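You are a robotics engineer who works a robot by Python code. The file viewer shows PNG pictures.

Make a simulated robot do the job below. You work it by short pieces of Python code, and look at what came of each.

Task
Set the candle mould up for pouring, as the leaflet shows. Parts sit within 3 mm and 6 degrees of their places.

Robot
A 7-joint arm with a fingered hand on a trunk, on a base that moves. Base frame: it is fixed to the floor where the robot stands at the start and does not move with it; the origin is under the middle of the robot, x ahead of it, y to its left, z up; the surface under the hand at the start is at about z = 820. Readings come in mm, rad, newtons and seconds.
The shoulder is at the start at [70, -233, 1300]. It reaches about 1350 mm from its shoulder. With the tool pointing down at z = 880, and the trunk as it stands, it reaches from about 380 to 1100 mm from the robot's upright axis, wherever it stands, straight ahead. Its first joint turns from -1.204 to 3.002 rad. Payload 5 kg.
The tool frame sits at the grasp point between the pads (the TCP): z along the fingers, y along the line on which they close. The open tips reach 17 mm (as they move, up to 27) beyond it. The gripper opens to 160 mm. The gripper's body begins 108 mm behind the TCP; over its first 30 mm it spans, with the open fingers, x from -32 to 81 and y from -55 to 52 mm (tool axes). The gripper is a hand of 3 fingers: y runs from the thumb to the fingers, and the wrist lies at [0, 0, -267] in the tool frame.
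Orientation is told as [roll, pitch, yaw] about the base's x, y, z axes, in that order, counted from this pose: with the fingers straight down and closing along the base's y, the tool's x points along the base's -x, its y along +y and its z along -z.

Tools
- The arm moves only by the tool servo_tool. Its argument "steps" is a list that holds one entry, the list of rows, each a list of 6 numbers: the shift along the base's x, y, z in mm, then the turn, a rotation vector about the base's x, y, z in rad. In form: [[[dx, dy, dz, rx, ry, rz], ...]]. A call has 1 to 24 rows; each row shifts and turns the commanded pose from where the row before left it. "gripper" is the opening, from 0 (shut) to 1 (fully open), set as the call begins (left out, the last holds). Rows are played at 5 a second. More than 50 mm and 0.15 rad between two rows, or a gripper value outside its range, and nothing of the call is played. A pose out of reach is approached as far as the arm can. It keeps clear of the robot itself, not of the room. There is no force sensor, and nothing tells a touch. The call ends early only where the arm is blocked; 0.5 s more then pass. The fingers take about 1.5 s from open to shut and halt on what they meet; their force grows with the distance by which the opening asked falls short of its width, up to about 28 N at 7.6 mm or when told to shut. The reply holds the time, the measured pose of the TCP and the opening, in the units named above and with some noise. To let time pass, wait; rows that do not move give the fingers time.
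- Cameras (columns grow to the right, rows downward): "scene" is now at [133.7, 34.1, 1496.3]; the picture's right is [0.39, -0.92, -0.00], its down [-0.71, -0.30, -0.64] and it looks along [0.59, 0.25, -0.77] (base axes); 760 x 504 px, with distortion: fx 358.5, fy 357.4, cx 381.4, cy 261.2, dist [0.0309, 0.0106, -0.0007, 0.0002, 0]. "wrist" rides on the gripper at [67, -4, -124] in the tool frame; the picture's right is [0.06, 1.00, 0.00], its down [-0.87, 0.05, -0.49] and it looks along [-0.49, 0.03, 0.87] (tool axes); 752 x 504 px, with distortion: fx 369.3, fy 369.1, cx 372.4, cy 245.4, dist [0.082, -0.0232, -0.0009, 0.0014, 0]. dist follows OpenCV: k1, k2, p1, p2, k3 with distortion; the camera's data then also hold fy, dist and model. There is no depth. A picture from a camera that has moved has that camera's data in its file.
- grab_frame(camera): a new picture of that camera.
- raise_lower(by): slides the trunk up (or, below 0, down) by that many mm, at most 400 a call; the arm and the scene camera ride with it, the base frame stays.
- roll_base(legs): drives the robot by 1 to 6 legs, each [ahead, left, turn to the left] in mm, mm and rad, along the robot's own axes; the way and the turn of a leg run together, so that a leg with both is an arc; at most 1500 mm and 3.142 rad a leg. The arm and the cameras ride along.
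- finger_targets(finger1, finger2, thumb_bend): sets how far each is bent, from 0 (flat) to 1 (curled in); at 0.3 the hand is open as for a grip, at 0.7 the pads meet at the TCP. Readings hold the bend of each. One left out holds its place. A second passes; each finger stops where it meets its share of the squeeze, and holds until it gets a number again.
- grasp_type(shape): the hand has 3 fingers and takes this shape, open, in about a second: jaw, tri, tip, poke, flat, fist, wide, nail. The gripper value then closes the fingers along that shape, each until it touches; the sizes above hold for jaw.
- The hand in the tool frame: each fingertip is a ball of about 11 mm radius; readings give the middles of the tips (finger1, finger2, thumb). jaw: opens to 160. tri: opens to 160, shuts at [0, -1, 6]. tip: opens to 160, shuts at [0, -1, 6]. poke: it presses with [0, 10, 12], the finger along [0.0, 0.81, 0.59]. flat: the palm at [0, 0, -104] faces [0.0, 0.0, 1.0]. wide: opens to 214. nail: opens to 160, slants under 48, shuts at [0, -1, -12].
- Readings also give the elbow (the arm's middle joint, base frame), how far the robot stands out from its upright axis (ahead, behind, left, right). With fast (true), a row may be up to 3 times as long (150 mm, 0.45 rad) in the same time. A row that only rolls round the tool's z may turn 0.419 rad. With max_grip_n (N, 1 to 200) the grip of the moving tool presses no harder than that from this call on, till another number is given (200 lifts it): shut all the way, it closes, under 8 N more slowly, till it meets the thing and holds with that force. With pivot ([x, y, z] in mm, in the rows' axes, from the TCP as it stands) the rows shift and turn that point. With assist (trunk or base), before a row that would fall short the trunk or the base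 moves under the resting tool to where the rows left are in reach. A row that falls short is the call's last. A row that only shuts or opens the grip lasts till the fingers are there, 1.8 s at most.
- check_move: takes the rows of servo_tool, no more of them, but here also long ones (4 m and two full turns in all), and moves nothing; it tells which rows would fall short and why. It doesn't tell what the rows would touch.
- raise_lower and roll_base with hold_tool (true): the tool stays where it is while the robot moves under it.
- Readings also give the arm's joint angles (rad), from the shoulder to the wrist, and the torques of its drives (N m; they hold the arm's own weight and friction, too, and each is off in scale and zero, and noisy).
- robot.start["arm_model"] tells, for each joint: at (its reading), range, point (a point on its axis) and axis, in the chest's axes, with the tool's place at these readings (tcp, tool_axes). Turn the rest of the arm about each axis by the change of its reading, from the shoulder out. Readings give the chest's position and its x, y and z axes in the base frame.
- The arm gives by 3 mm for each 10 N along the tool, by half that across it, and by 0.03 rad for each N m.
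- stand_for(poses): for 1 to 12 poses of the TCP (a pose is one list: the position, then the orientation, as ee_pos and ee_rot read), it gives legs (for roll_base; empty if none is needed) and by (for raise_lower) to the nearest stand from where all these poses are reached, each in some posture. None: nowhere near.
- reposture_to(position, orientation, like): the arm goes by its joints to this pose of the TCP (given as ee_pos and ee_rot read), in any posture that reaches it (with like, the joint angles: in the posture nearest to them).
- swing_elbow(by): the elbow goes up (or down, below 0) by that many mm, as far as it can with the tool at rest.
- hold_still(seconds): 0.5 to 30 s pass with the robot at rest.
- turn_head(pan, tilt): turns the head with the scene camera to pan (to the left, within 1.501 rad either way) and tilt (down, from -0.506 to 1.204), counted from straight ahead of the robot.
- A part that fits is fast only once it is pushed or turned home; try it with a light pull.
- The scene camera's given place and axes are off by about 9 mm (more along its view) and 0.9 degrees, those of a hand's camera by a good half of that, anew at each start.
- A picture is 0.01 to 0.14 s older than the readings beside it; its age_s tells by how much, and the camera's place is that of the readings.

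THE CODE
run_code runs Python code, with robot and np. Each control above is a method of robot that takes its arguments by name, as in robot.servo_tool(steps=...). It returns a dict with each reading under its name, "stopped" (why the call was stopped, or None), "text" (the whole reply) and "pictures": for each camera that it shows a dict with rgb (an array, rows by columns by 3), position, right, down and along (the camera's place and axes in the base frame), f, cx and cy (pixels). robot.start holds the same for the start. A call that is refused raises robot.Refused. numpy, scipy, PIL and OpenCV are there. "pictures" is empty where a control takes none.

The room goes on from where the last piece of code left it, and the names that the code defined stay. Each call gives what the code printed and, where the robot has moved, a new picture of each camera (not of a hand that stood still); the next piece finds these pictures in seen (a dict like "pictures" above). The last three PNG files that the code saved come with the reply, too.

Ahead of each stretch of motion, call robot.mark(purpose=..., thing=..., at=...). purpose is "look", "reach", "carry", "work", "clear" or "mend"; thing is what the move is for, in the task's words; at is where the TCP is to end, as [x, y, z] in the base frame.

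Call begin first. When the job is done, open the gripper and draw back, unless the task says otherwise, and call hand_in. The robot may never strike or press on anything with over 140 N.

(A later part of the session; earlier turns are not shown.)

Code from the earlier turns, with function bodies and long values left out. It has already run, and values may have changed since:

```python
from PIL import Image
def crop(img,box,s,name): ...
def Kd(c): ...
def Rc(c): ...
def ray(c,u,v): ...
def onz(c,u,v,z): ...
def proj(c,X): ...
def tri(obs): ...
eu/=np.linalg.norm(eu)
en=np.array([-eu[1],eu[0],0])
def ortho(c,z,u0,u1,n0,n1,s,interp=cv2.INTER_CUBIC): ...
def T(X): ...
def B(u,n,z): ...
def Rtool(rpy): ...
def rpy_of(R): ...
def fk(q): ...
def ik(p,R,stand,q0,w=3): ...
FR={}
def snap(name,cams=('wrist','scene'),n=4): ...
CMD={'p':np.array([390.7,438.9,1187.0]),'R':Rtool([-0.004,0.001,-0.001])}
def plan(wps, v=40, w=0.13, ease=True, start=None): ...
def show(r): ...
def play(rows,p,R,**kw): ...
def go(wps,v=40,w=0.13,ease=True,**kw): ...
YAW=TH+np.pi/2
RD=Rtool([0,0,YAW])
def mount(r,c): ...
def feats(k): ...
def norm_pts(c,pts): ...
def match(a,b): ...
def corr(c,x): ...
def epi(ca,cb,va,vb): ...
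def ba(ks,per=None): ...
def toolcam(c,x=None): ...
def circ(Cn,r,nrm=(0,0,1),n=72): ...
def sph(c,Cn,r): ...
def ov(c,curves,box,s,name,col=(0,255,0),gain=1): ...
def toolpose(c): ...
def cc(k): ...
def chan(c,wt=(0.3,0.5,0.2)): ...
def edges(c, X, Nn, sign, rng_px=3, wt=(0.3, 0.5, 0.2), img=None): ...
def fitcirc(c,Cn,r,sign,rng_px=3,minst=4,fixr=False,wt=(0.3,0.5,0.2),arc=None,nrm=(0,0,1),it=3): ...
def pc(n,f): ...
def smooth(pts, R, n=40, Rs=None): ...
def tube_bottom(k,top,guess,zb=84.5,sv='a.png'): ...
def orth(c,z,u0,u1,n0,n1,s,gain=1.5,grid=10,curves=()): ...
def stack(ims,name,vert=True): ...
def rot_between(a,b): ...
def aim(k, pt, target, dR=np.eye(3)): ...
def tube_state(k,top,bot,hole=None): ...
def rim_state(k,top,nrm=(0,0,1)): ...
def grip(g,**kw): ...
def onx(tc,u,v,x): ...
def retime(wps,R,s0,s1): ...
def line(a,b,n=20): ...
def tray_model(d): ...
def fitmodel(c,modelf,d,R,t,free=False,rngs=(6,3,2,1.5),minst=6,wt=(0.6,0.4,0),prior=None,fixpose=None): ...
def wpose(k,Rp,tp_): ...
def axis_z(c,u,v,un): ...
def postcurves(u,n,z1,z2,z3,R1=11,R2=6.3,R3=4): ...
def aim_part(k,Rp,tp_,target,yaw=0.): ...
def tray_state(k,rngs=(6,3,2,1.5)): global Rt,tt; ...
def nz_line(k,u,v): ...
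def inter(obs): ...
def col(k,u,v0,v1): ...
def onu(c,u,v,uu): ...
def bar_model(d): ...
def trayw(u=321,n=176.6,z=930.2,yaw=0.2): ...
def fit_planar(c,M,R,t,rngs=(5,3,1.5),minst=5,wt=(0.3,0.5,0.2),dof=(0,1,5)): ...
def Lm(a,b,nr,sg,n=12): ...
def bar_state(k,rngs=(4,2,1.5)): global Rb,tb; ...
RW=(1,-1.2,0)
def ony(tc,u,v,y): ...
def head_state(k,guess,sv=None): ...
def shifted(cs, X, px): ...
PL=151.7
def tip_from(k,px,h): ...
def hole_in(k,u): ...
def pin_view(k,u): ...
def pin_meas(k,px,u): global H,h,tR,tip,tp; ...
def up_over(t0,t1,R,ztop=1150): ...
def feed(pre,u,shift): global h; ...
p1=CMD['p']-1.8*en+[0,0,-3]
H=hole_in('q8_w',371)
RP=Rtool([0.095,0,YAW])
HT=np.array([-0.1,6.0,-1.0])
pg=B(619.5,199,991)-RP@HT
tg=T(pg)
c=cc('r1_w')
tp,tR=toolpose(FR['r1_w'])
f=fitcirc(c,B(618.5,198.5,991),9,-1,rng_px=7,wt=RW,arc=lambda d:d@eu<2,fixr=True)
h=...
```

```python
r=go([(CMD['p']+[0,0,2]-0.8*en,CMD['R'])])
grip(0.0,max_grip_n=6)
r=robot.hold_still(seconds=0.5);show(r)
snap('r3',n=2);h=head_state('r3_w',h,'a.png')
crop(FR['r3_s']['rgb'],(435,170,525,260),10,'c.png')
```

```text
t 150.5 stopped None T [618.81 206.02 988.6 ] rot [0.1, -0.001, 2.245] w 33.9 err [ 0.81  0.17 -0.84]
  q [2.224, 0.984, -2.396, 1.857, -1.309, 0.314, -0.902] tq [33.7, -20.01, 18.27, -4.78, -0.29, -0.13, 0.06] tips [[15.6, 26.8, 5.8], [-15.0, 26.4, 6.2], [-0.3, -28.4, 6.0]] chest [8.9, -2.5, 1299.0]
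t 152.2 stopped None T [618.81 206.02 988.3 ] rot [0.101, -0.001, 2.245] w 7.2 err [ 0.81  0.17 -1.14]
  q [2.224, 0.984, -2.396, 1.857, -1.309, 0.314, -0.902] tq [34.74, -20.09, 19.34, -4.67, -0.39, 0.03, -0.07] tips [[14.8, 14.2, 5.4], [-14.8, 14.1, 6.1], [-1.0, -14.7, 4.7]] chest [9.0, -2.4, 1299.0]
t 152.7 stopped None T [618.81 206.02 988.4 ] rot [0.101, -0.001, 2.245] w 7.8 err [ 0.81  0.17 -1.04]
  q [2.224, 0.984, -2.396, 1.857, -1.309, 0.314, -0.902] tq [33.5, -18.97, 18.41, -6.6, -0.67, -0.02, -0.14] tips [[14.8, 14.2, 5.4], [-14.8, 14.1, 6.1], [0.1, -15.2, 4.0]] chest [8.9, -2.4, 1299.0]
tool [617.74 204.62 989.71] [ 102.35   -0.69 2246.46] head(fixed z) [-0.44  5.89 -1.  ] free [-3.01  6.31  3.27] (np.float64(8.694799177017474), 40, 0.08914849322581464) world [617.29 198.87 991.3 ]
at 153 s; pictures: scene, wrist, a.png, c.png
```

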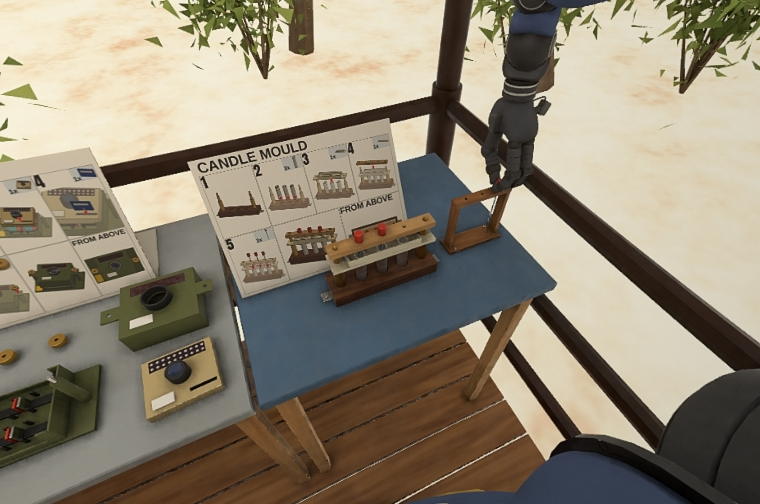

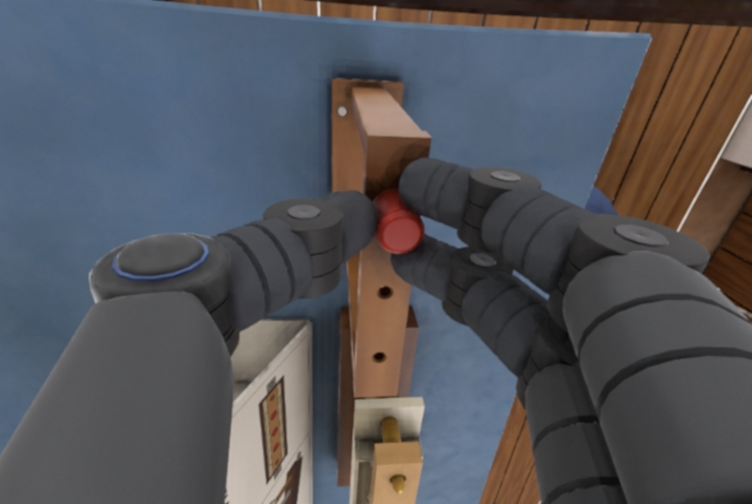

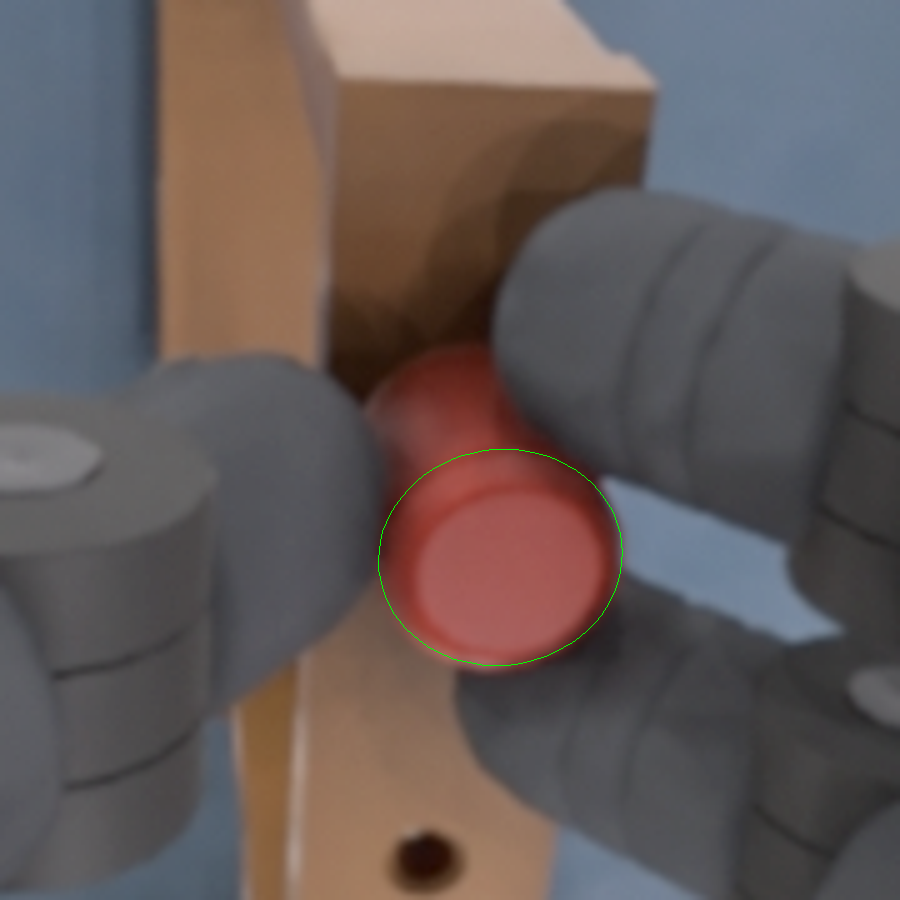

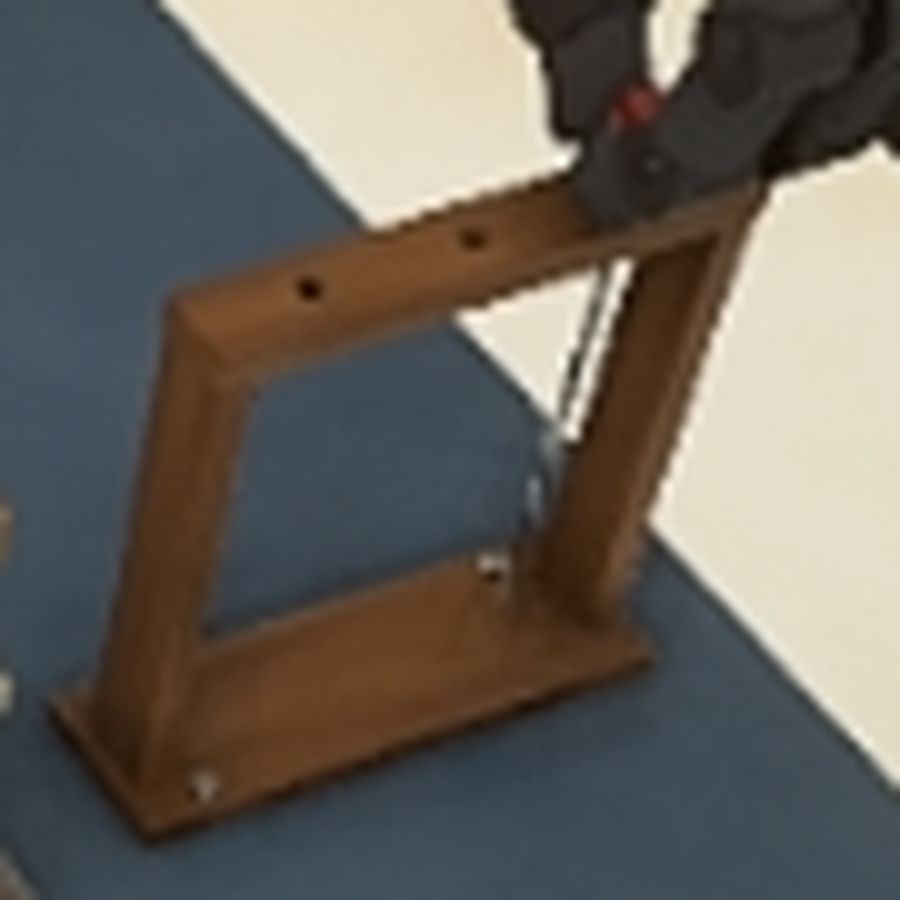

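```python
tp,tR=toolpose(FR['r3_w']);tip=h+tR.T@np.array([0,0,-PL])
robot.mark(purpose="carry",thing="wick pin",at=B(371,184,991).tolist())
t0=T(CMD['p']);t1=T(B(371,177.3,983)-RP@tip)+[0,1,0];print(t1)
ck=robot.check_move(steps=[plan([(B(t0[0],t0[1],1150),RP),(B(*t1),RP)],v=30)[0]])['text'];print(ck)
if 'every row is in reach' in ck:
    r=up_over(t0,t1,RP)
    r=robot.hold_still(seconds=0.5)
    snap('r4',n=3);pin_view('r4_w',371)
```

```text
[ 371.33  182.95 1133.14]
every row is in reach
fingertips at the last pose, as now bent (base frame): [[661.0, 128.0, 1128.0], [642.0, 151.0, 1128.0], [675.0, 158.0, 1127.0]]
t 156.8 stopped None T [ 370.81  182.98 1132.2 ] rot [0.1, 0.001, 2.245] w 6.6 err [-0.3   0.43 -0.94]
  q [2.34, 0.71, -2.185, 2.077, -1.288, 0.543, -0.408] tq [35.2, -13.35, 17.43, -8.64, -0.26, 0.05, -0.04] tips [[15.1, 13.9, 6.3], [-15.7, 12.6, 5.7], [0.0, -14.0, 4.8]] chest [7.9, -1.8, 1298.3]
tip pred [369.35 177.09 982.58]
at 157 s; pictures: scene, wrist, a.png, c.png
```

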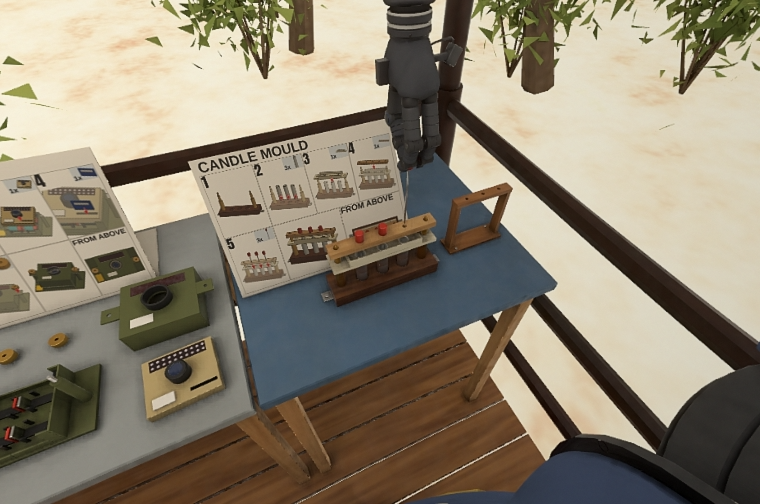

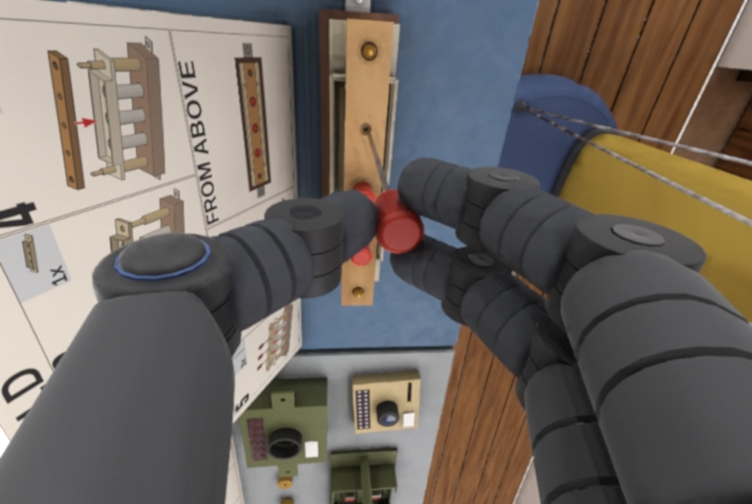

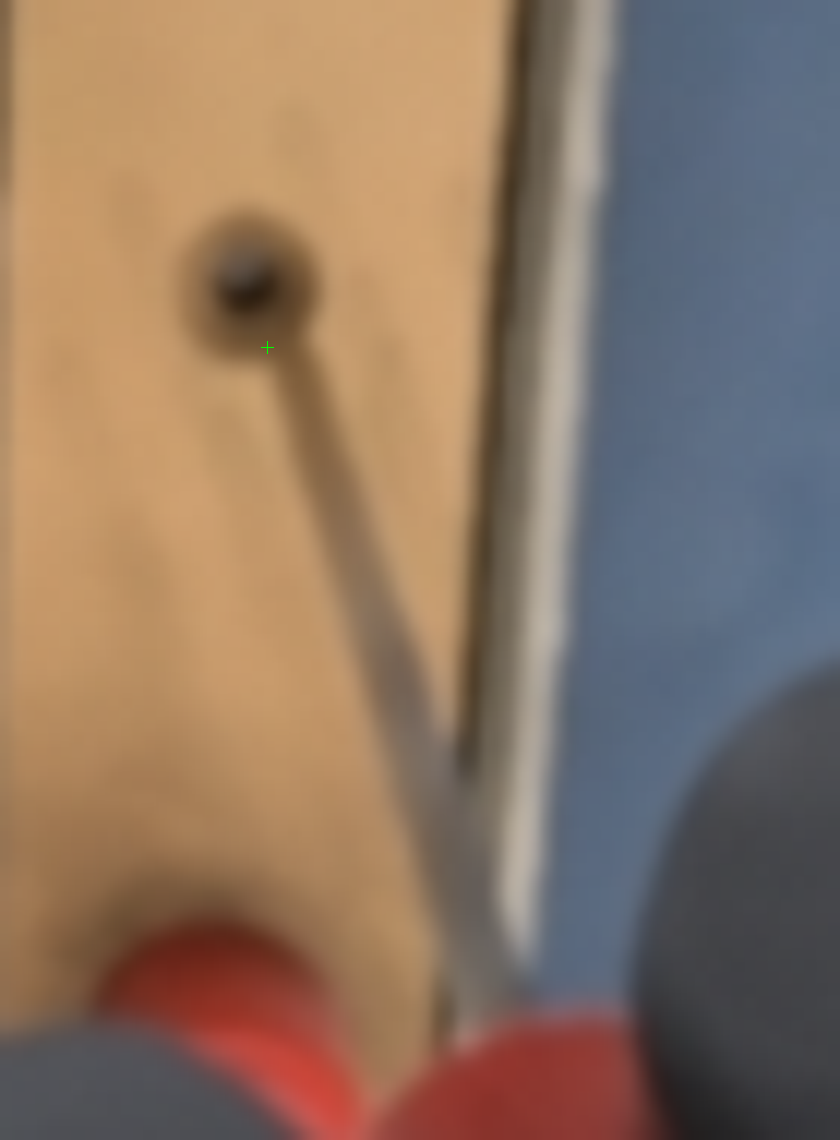

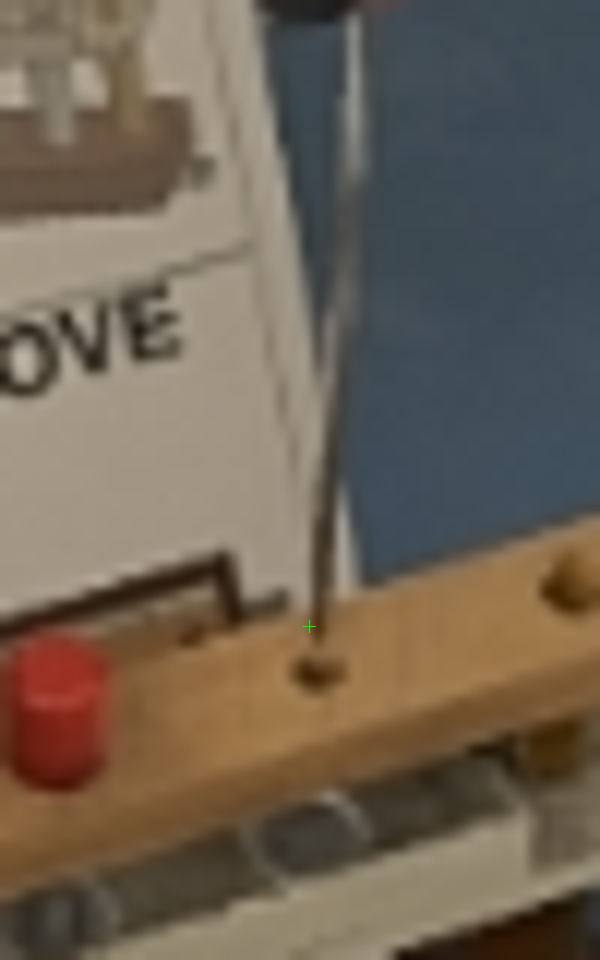

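```python
pin_meas('r4_w',(345+284/12-.5,105+336/12-.5),371)
p,R=aim('r4_w',tip,H+[0,0,5])
r=go([(p,R)],v=4,w=0.03)
snap('r5',n=3);pin_view('r5_w',371)
```

```text
tool [ 369.97  182.91 1132.68] [ 102.8    -1.75 2246.63] head(fixed z) [-0.39  5.75 -1.  ] free [-2.53  6.14  2.53] (np.float64(8.74603524676819), 40, 0.07936380508065266) world [ 369.56  177.29 1134.27]
hole [370.05 177.45 970.5 ] r 4.50 n 68 res 0.08
tip [  0.4   -8.69 150.01] [370.08 176.17 982.58] off [ 0.04 -1.28 12.08] axis [ 0.52 -1.13]
t 158.3 stopped None T [ 370.39  182.94 1125.  ] rot [0.099, 0.0, 2.245] w 6.6 err [-1.58 -0.11 -1.07]
  q [2.33, 0.712, -2.185, 2.077, -1.283, 0.532, -0.408] tq [35.05, -12.8, 15.68, -10.24, -0.34, -0.03, -0.11] tips [[15.1, 13.9, 6.3], [-15.7, 12.6, 5.7], [0.0, -14.0, 4.8]] chest [8.0, -1.9, 1298.3]
tip pred [371.83 176.29 975.69]
at 158 s; pictures: scene, wrist, a.png, c.png
```

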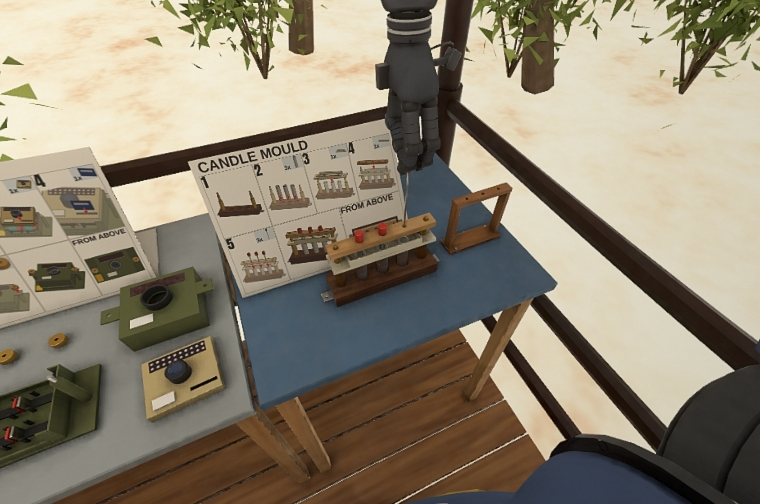

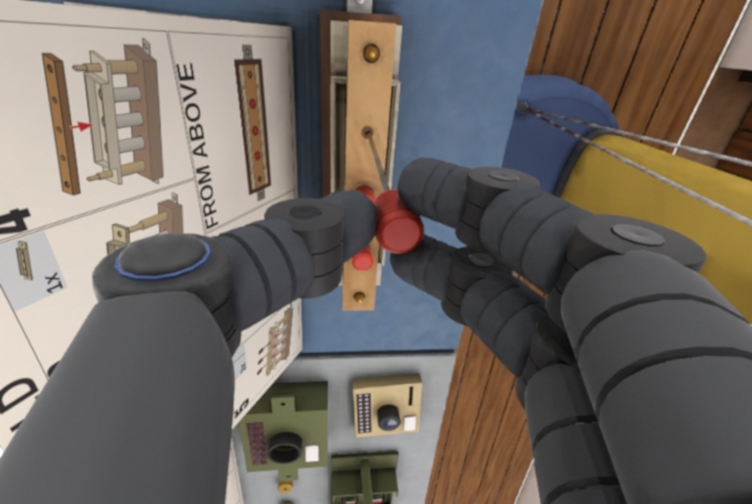

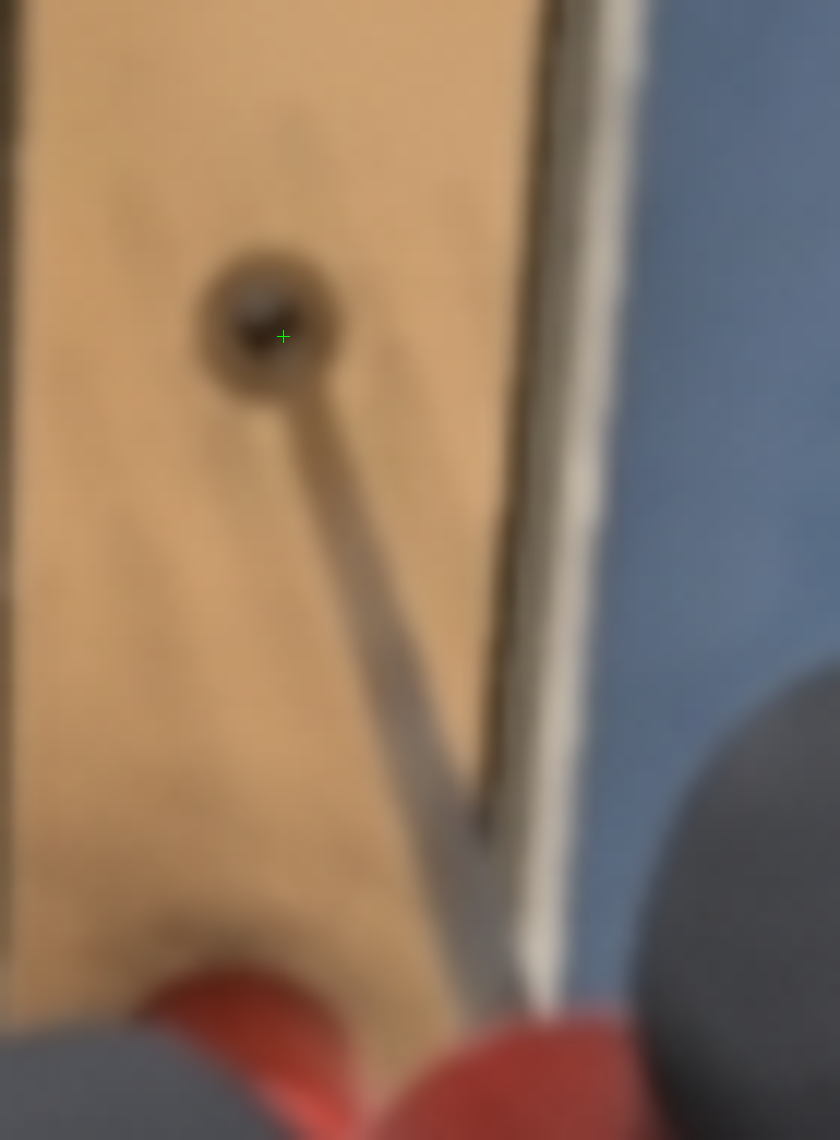

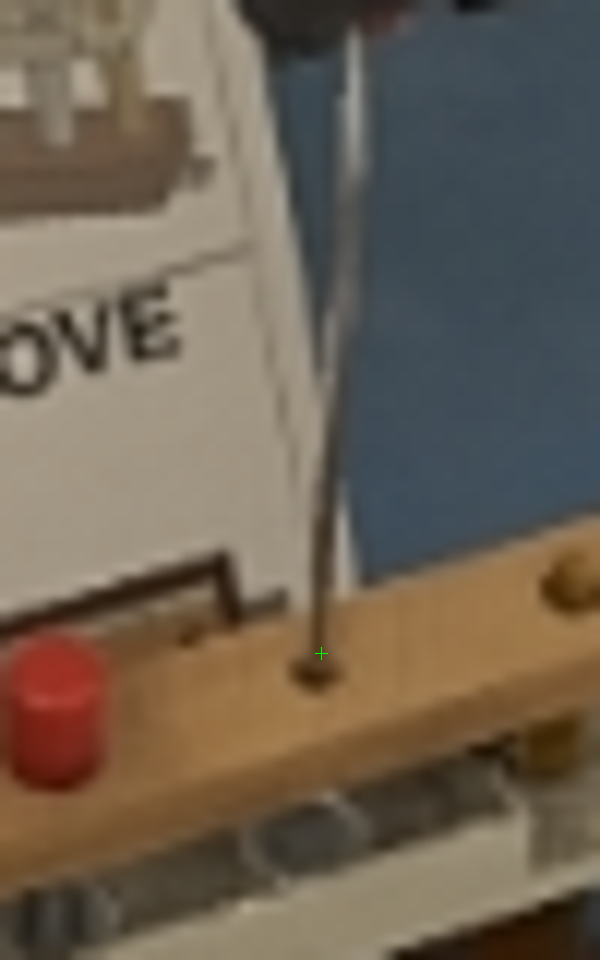

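```python
feed('r6',371,0*en)
c=cc('r6b_w');pc('endhole',fitcirc(c,B(421,177.5,970.5),5.5,1,rng_px=4,wt=(0.6,0.4,0),minst=3))
stack([orth(c,970.5,300,445,150,205,7,gain=1.1)],'b.png')
```

```text
t 159.8 stopped None T [ 371.2   184.59 1102.3 ] rot [0.1, 0.0, 2.245] w 6.6 err [0.22 0.29 0.23]
  q [2.295, 0.716, -2.189, 2.086, -1.265, 0.494, -0.396] tq [35.62, -12.68, 17.21, -9.34, -0.12, 0.02, 0.09] tips [[15.1, 13.9, 6.3], [-15.7, 12.6, 5.7], [0.0, -14.0, 4.8]] chest [8.1, -1.9, 1298.3]
tool [ 371.09  183.39 1101.38] [ 102.73   -0.18 2245.42] head(fixed z) [-0.36  5.83 -1.  ] free [-2.4   6.19  2.39] (np.float64(8.756153942031917), 40, 0.0834882535298469) world [ 370.71  177.69 1102.97]
t 162.1 stopped None T [ 370.69  185.39 1009.4 ] rot [0.1, 0.0, 2.245] w 5.9 err [ 0.52  1.19 -1.7 ]
  q [2.171, 0.714, -2.231, 2.1, -1.185, 0.353, -0.37] tq [38.45, -12.16, 17.01, -5.24, -0.39, -0.15, -0.19] tips [[15.1, 13.9, 6.3], [-14.9, 14.2, 5.8], [0.0, -14.0, 4.8]] chest [8.1, -1.7, 1298.4]
tool [ 370.44  183.68 1012.25] [ 103.34   -1.06 2244.35] head(fixed z) [-0.33  5.83 -1.  ] free [-2.54  6.2   2.67] (np.float64(8.736721153133297), 40, 0.07936948906721941) world [ 370.08  177.99 1013.84]
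endhole [420.53 177.21 970.5 ] r 5.77 n 73 res 0.06
at 162 s; pictures: scene, wrist, a.png, c.png, b.png
```

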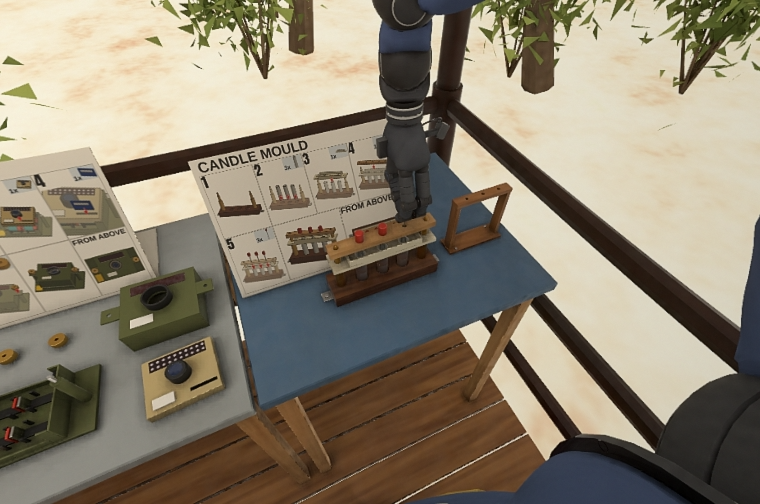

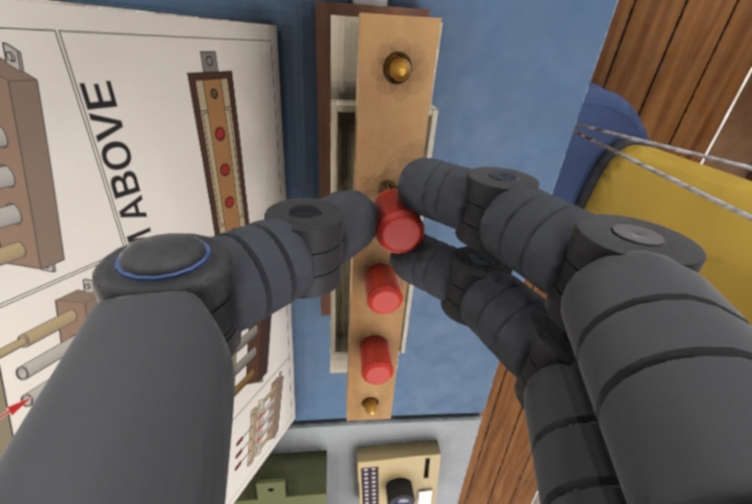

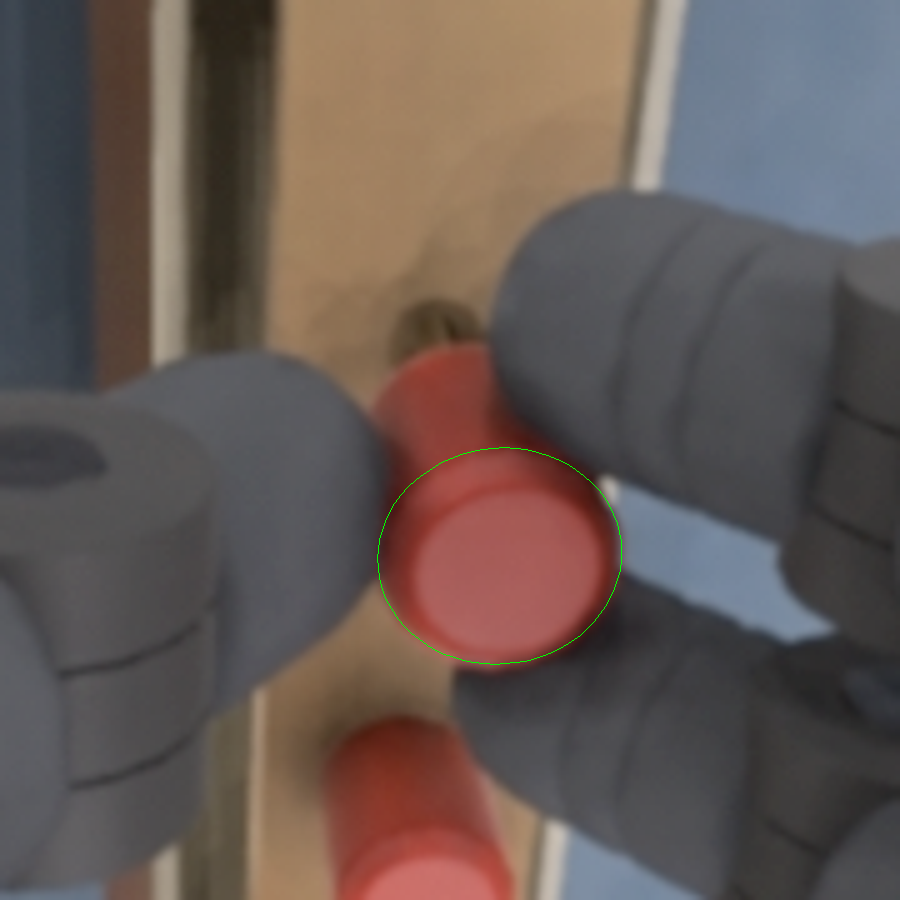

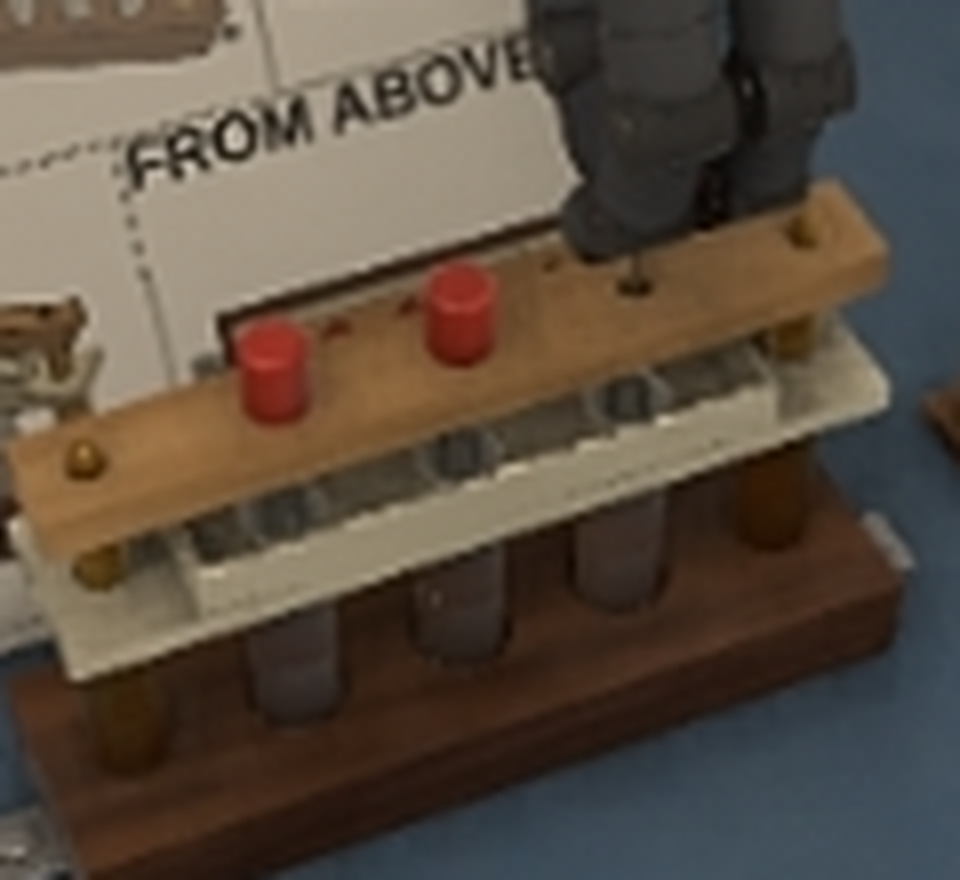

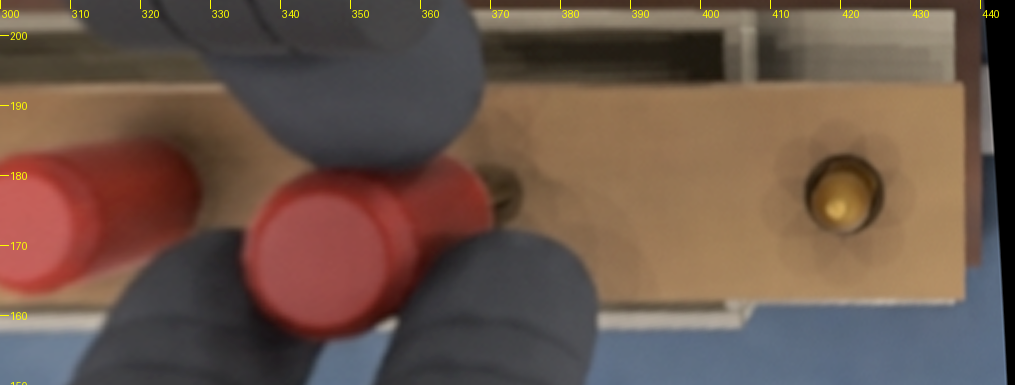

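```python
p1=CMD['p']-0.6*en+[0,0,-3]
r=go([(p1,CMD['R']),(p1+[0,0,-17.5],CMD['R'])],v=4.5)
snap('r7',cams=('wrist',),n=2);h=head_state('r7_w',h)
robot.mark(purpose="clear",thing="wick pin",at=B(400,150,1075).tolist())
grip(0.25)
snap('r8',n=3)
r=go(smooth([(371,184,1040),(400,150,1075)],RD),v=25)
snap('z1',n=4)
crop(FR['z1_s']['rgb'],(315,200,455,315),9,'a.png')
crop(FR['r8_w']['rgb'],(300,0,480,460),3,'b.png')
```

```text
t 163.5 stopped None T [371.55 184.06 990.2 ] rot [0.1, 0.0, 2.245] w 5.9 err [ 0.49  0.07 -0.4 ]
  q [2.147, 0.712, -2.246, 2.101, -1.162, 0.321, -0.367] tq [36.67, -9.56, 16.9, -4.87, -0.44, 0.0, 0.07] tips [[15.1, 13.9, 6.3], [-14.9, 14.2, 5.8], [0.0, -14.0, 4.8]] chest [8.2, -1.7, 1298.7]
tool [370.32 183.79 991.11] [ 103.13   -2.05 2245.29] head(fixed z) [-0.28  5.87 -1.  ] free [-3.    6.32  3.46] (np.float64(8.681690597339992), 40, 0.10783492597230193) world [370.01 178.06 992.71]
t 164.9 stopped None T [371.42 183.9  990.6 ] rot [0.1, 0.0, 2.245] w 39.0 err [0.29 0.07 0.  ]
  q [2.147, 0.712, -2.246, 2.101, -1.162, 0.321, -0.367] tq [37.63, -10.08, 17.77, -5.82, -0.49, 0.12, -0.14] tips [[14.7, 30.1, 5.7], [-14.4, 29.8, 7.2], [0.1, -31.7, 5.4]] chest [8.2, -1.8, 1298.7]
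t 166.4 stopped None T [ 400.15  150.07 1072.6 ] rot [0.004, -0.004, 2.245] w 39.0 err [ 0.15 -0.07 -2.4 ]
  q [2.316, 0.831, -2.224, 2.227, -1.227, 0.339, -0.36] tq [32.32, -15.37, 16.93, -7.44, -0.12, -0.08, -0.01] tips [[14.7, 30.1, 5.7], [-14.4, 29.8, 7.2], [0.1, -31.7, 5.4]] chest [6.0, -2.5, 1299.0]
at 166 s; pictures: scene, wrist, a.png, b.png
```

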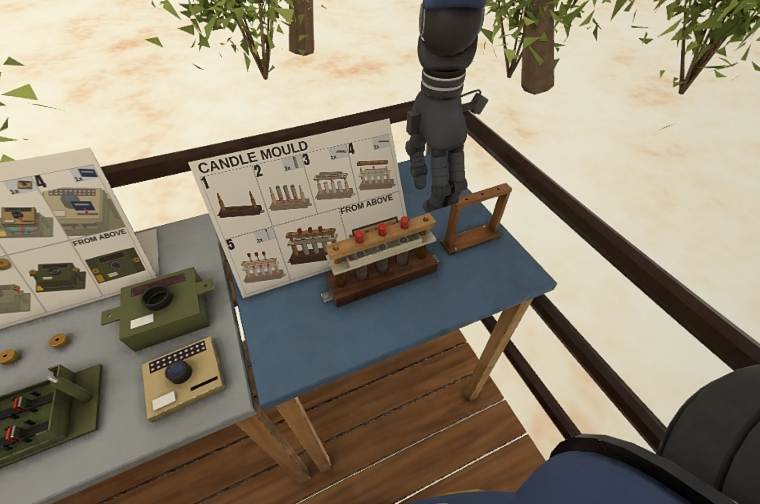

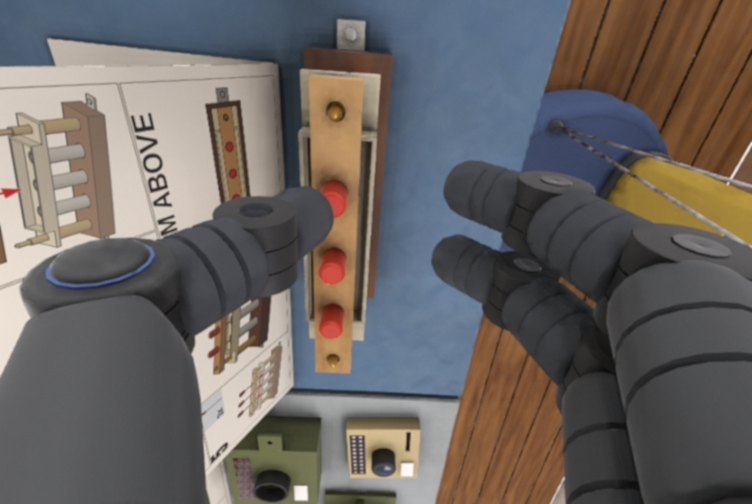

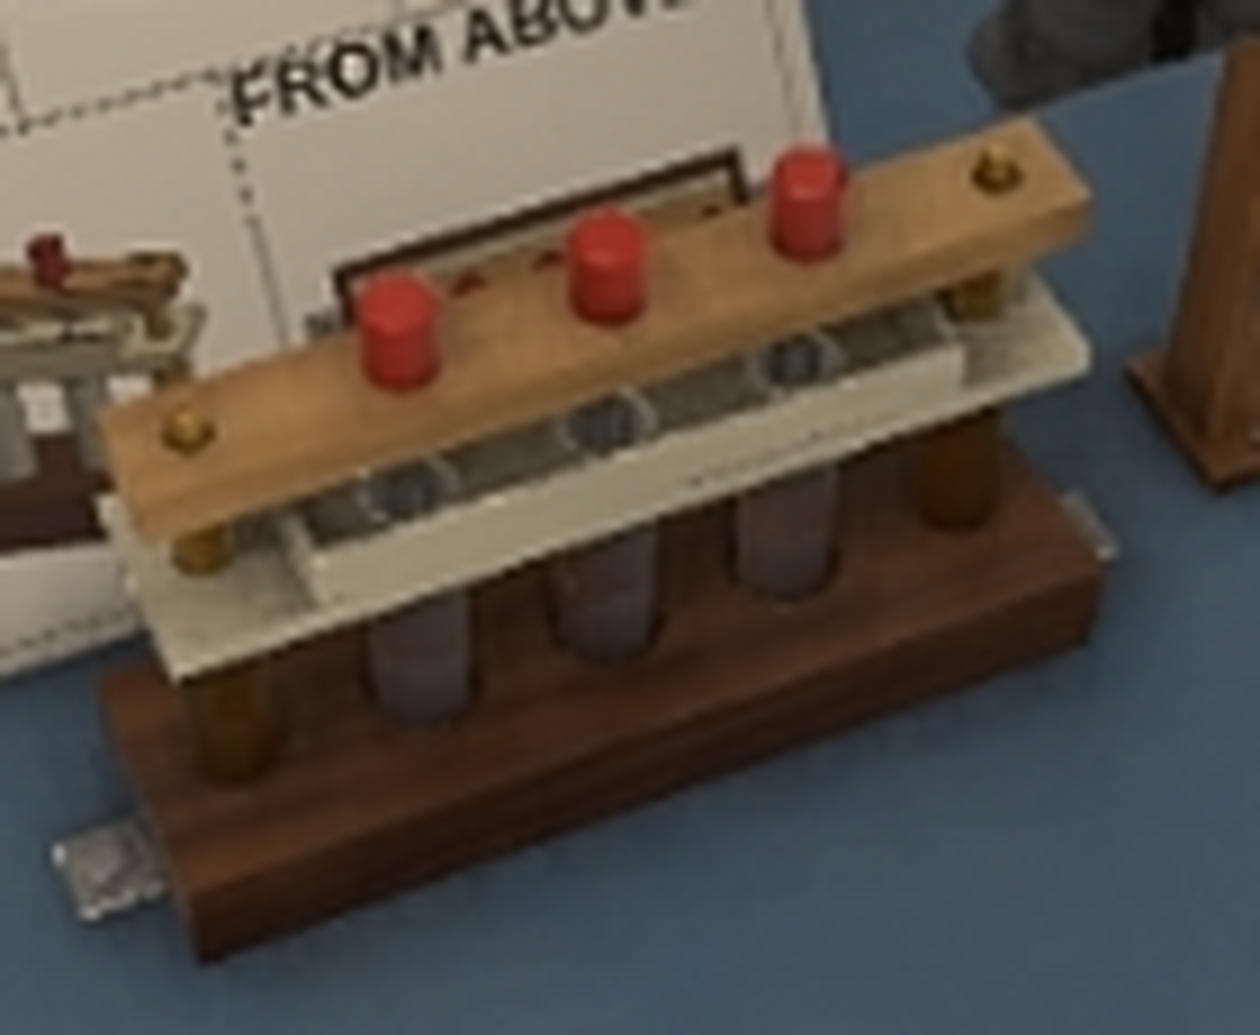

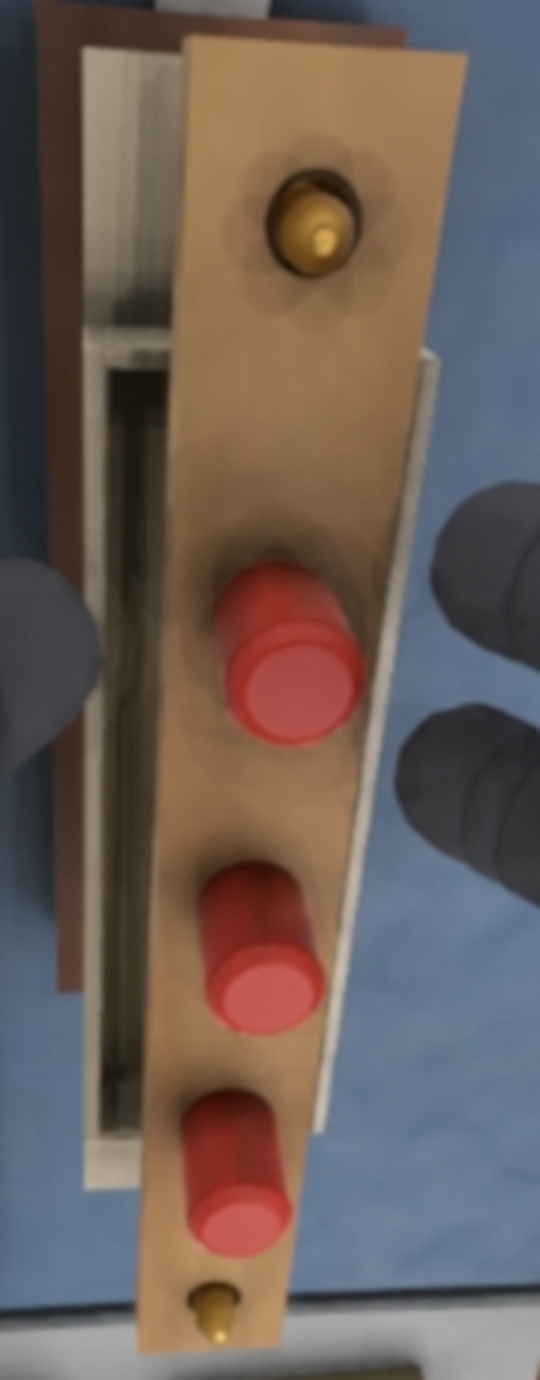

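```python
c=cc('r8_w')
E=fitcirc(c,B(420.3,177.5,970.5),5.7,1,rng_px=4,wt=(0.6,0.4,0),minst=3);pc('endhole',E)
for u in (370.3,320.3,270.3):
    fb=fitcirc(c,B(u,177.5,970.5),9,-1,rng_px=3,wt=RW,arc=lambda d:d@eu>1,fixr=True);pc('head foot',fb)
    ft=fitcirc(c,B(u,177.5,990.5),9,-1,rng_px=3,wt=RW,arc=lambda d:d@eu<1,fixr=True);pc('   head top',ft)
ov(c,[circ(E[0]-k*eu+[0,0,z],9) for k in (50,100,150) for z in (0,20)],(330,160,450,440),4,'a.png')
im=Image.fromarray(FR['f1_w']['rgb']);
crop(np.ascontiguousarray(np.rot90(FR['p10_w']['rgb'],-1)),(260,30,470,300),4,'b.png')
crop(np.ascontiguousarray(np.rot90(FR['p1_w']['rgb'],-1)),(0,170,260,330),5,'c.png')
```

```text
endhole [419.94 177.99 970.5 ] r 5.74 n 73 res 0.03
head foot [369.76 178.07 970.5 ] r 9.00 n 34 res 0.12
   head top [370.25 178.23 990.5 ] r 9.00 n 39 res 0.13
head foot [318.95 177.63 970.5 ] r 9.00 n 34 res 0.13
   head top [319.52 177.66 990.5 ] r 9.00 n 39 res 0.12
head foot [268.16 178.02 970.5 ] r 9.00 n 34 res 0.17
   head top [268.27 177.76 990.5 ] r 9.00 n 39 res 0.33
at 166 s; pictures: a.png, b.png, c.png
```

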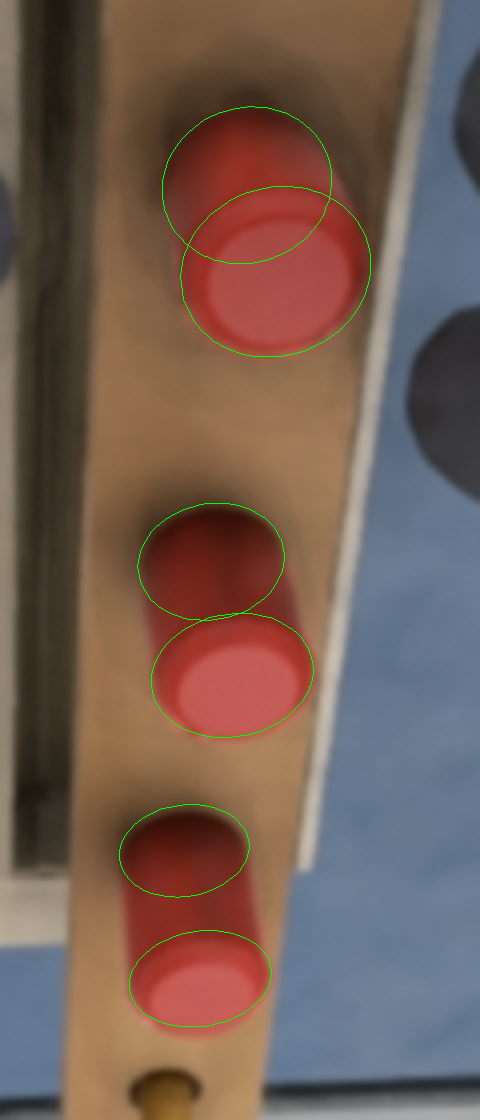

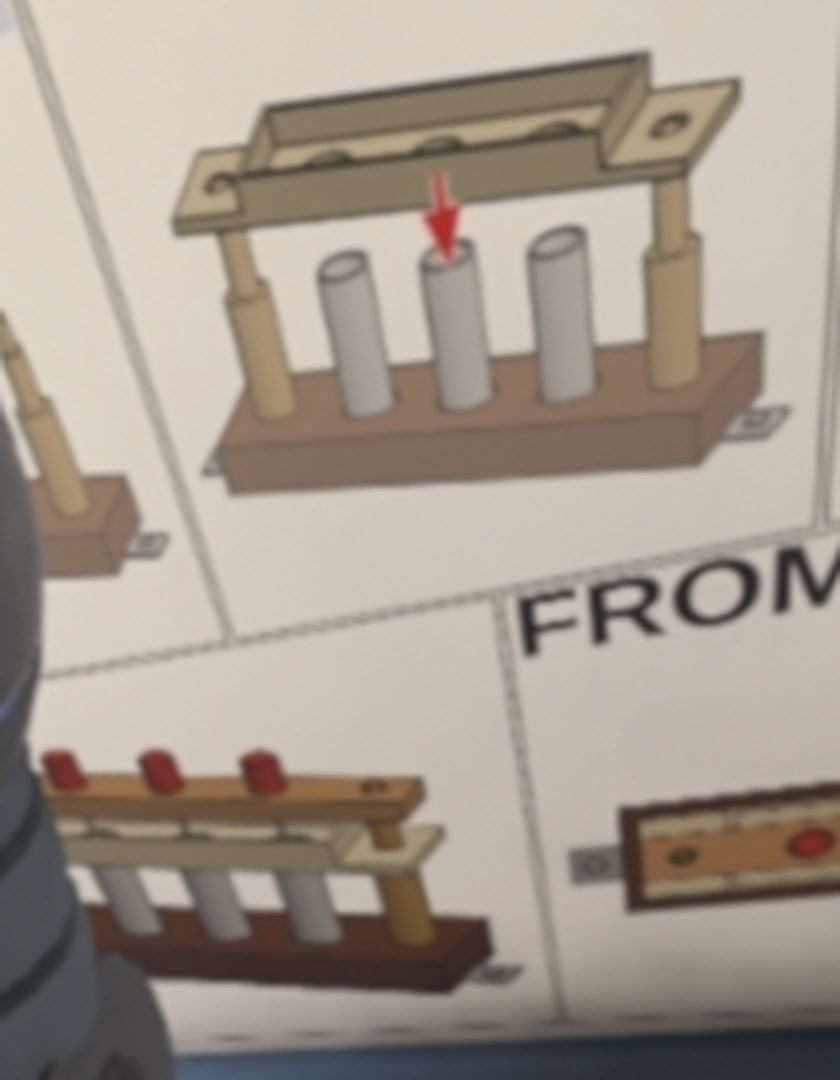

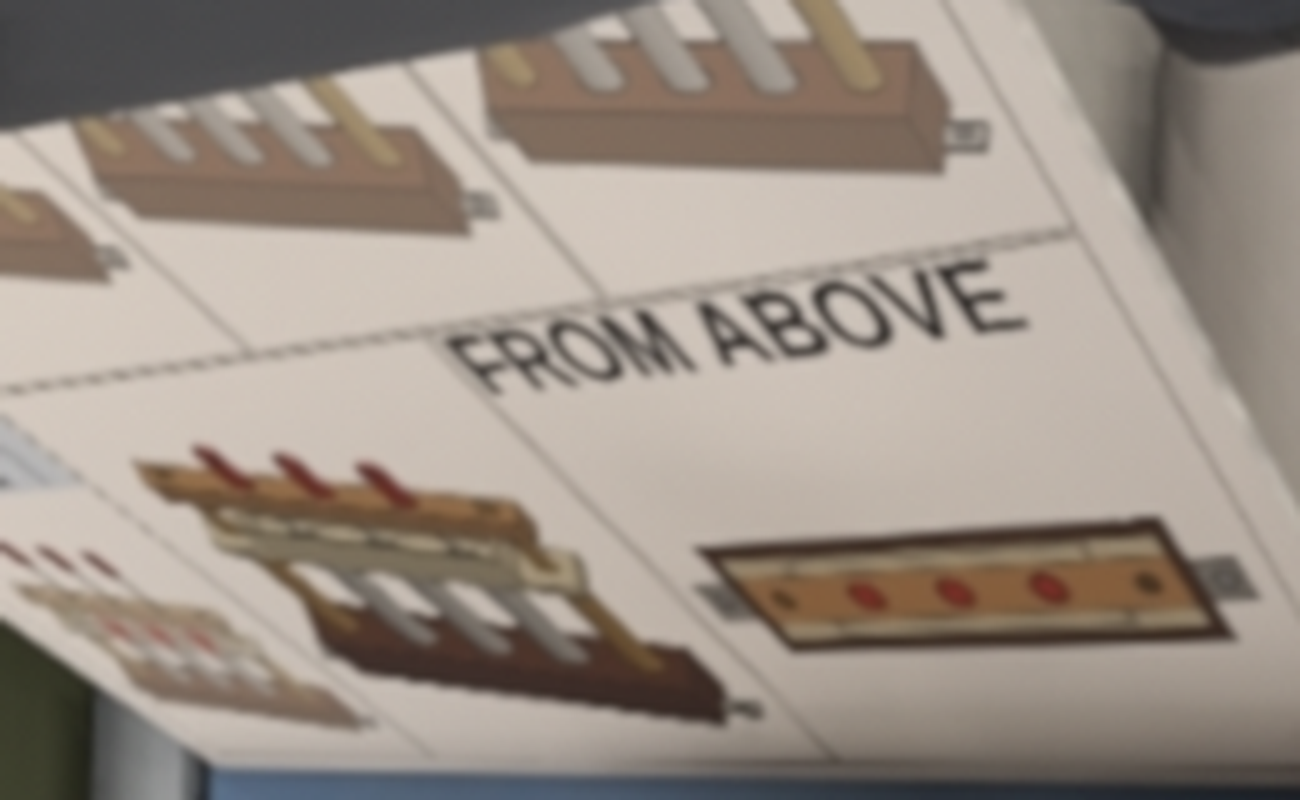

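```python
c=cc('r8_w')
for sgn,u in ((-1,203),(1,437.5)):
    X=line(B(u,168,970.5),B(u,187,970.5),15);e,n,st=edges(c,X,np.tile(sgn*eu,(15,1)),-1,4,wt=(1,0,-1))
    print(np.median([T(onz(c,*q,970.5))[0] for q in e[st>3]]))
print(T(c['position']))
ov(c,[circ(B(220,177.6,970.5),5.7),line(B(203,162.5,970.5),B(203,192.5,970.5))],(340,400,400,460),12,'a.png')
robot.mark(purpose="clear",thing="candle mould",at=B(420,60,1150).tolist())
r=go([(B(420,60,1150),RD)],v=25,gripper=0.7)
snap('z2',n=3)
crop(FR['z2_s']['rgb'],(230,110,560,400),4,'b.png')
```

```text
200.73965180212346
437.15586639018585
[ 432.47  203.23 1112.65]
t 167.9 stopped None T [ 420.55   60.66 1148.5 ] rot [-0.001, -0.003, 2.246] w 111.7 err [ 0.86 -0.01 -1.5 ]
  q [2.505, 0.958, -2.171, 2.391, -1.349, 0.48, -0.323] tq [23.66, -21.53, 14.05, -9.76, -0.29, 0.0, -0.24] tips [[15.1, 65.3, 7.0], [-15.0, 66.0, 6.8], [-0.5, -66.9, 5.5]] chest [6.3, -3.8, 1299.7]
at 168 s; pictures: scene, wrist, a.png, b.png
```

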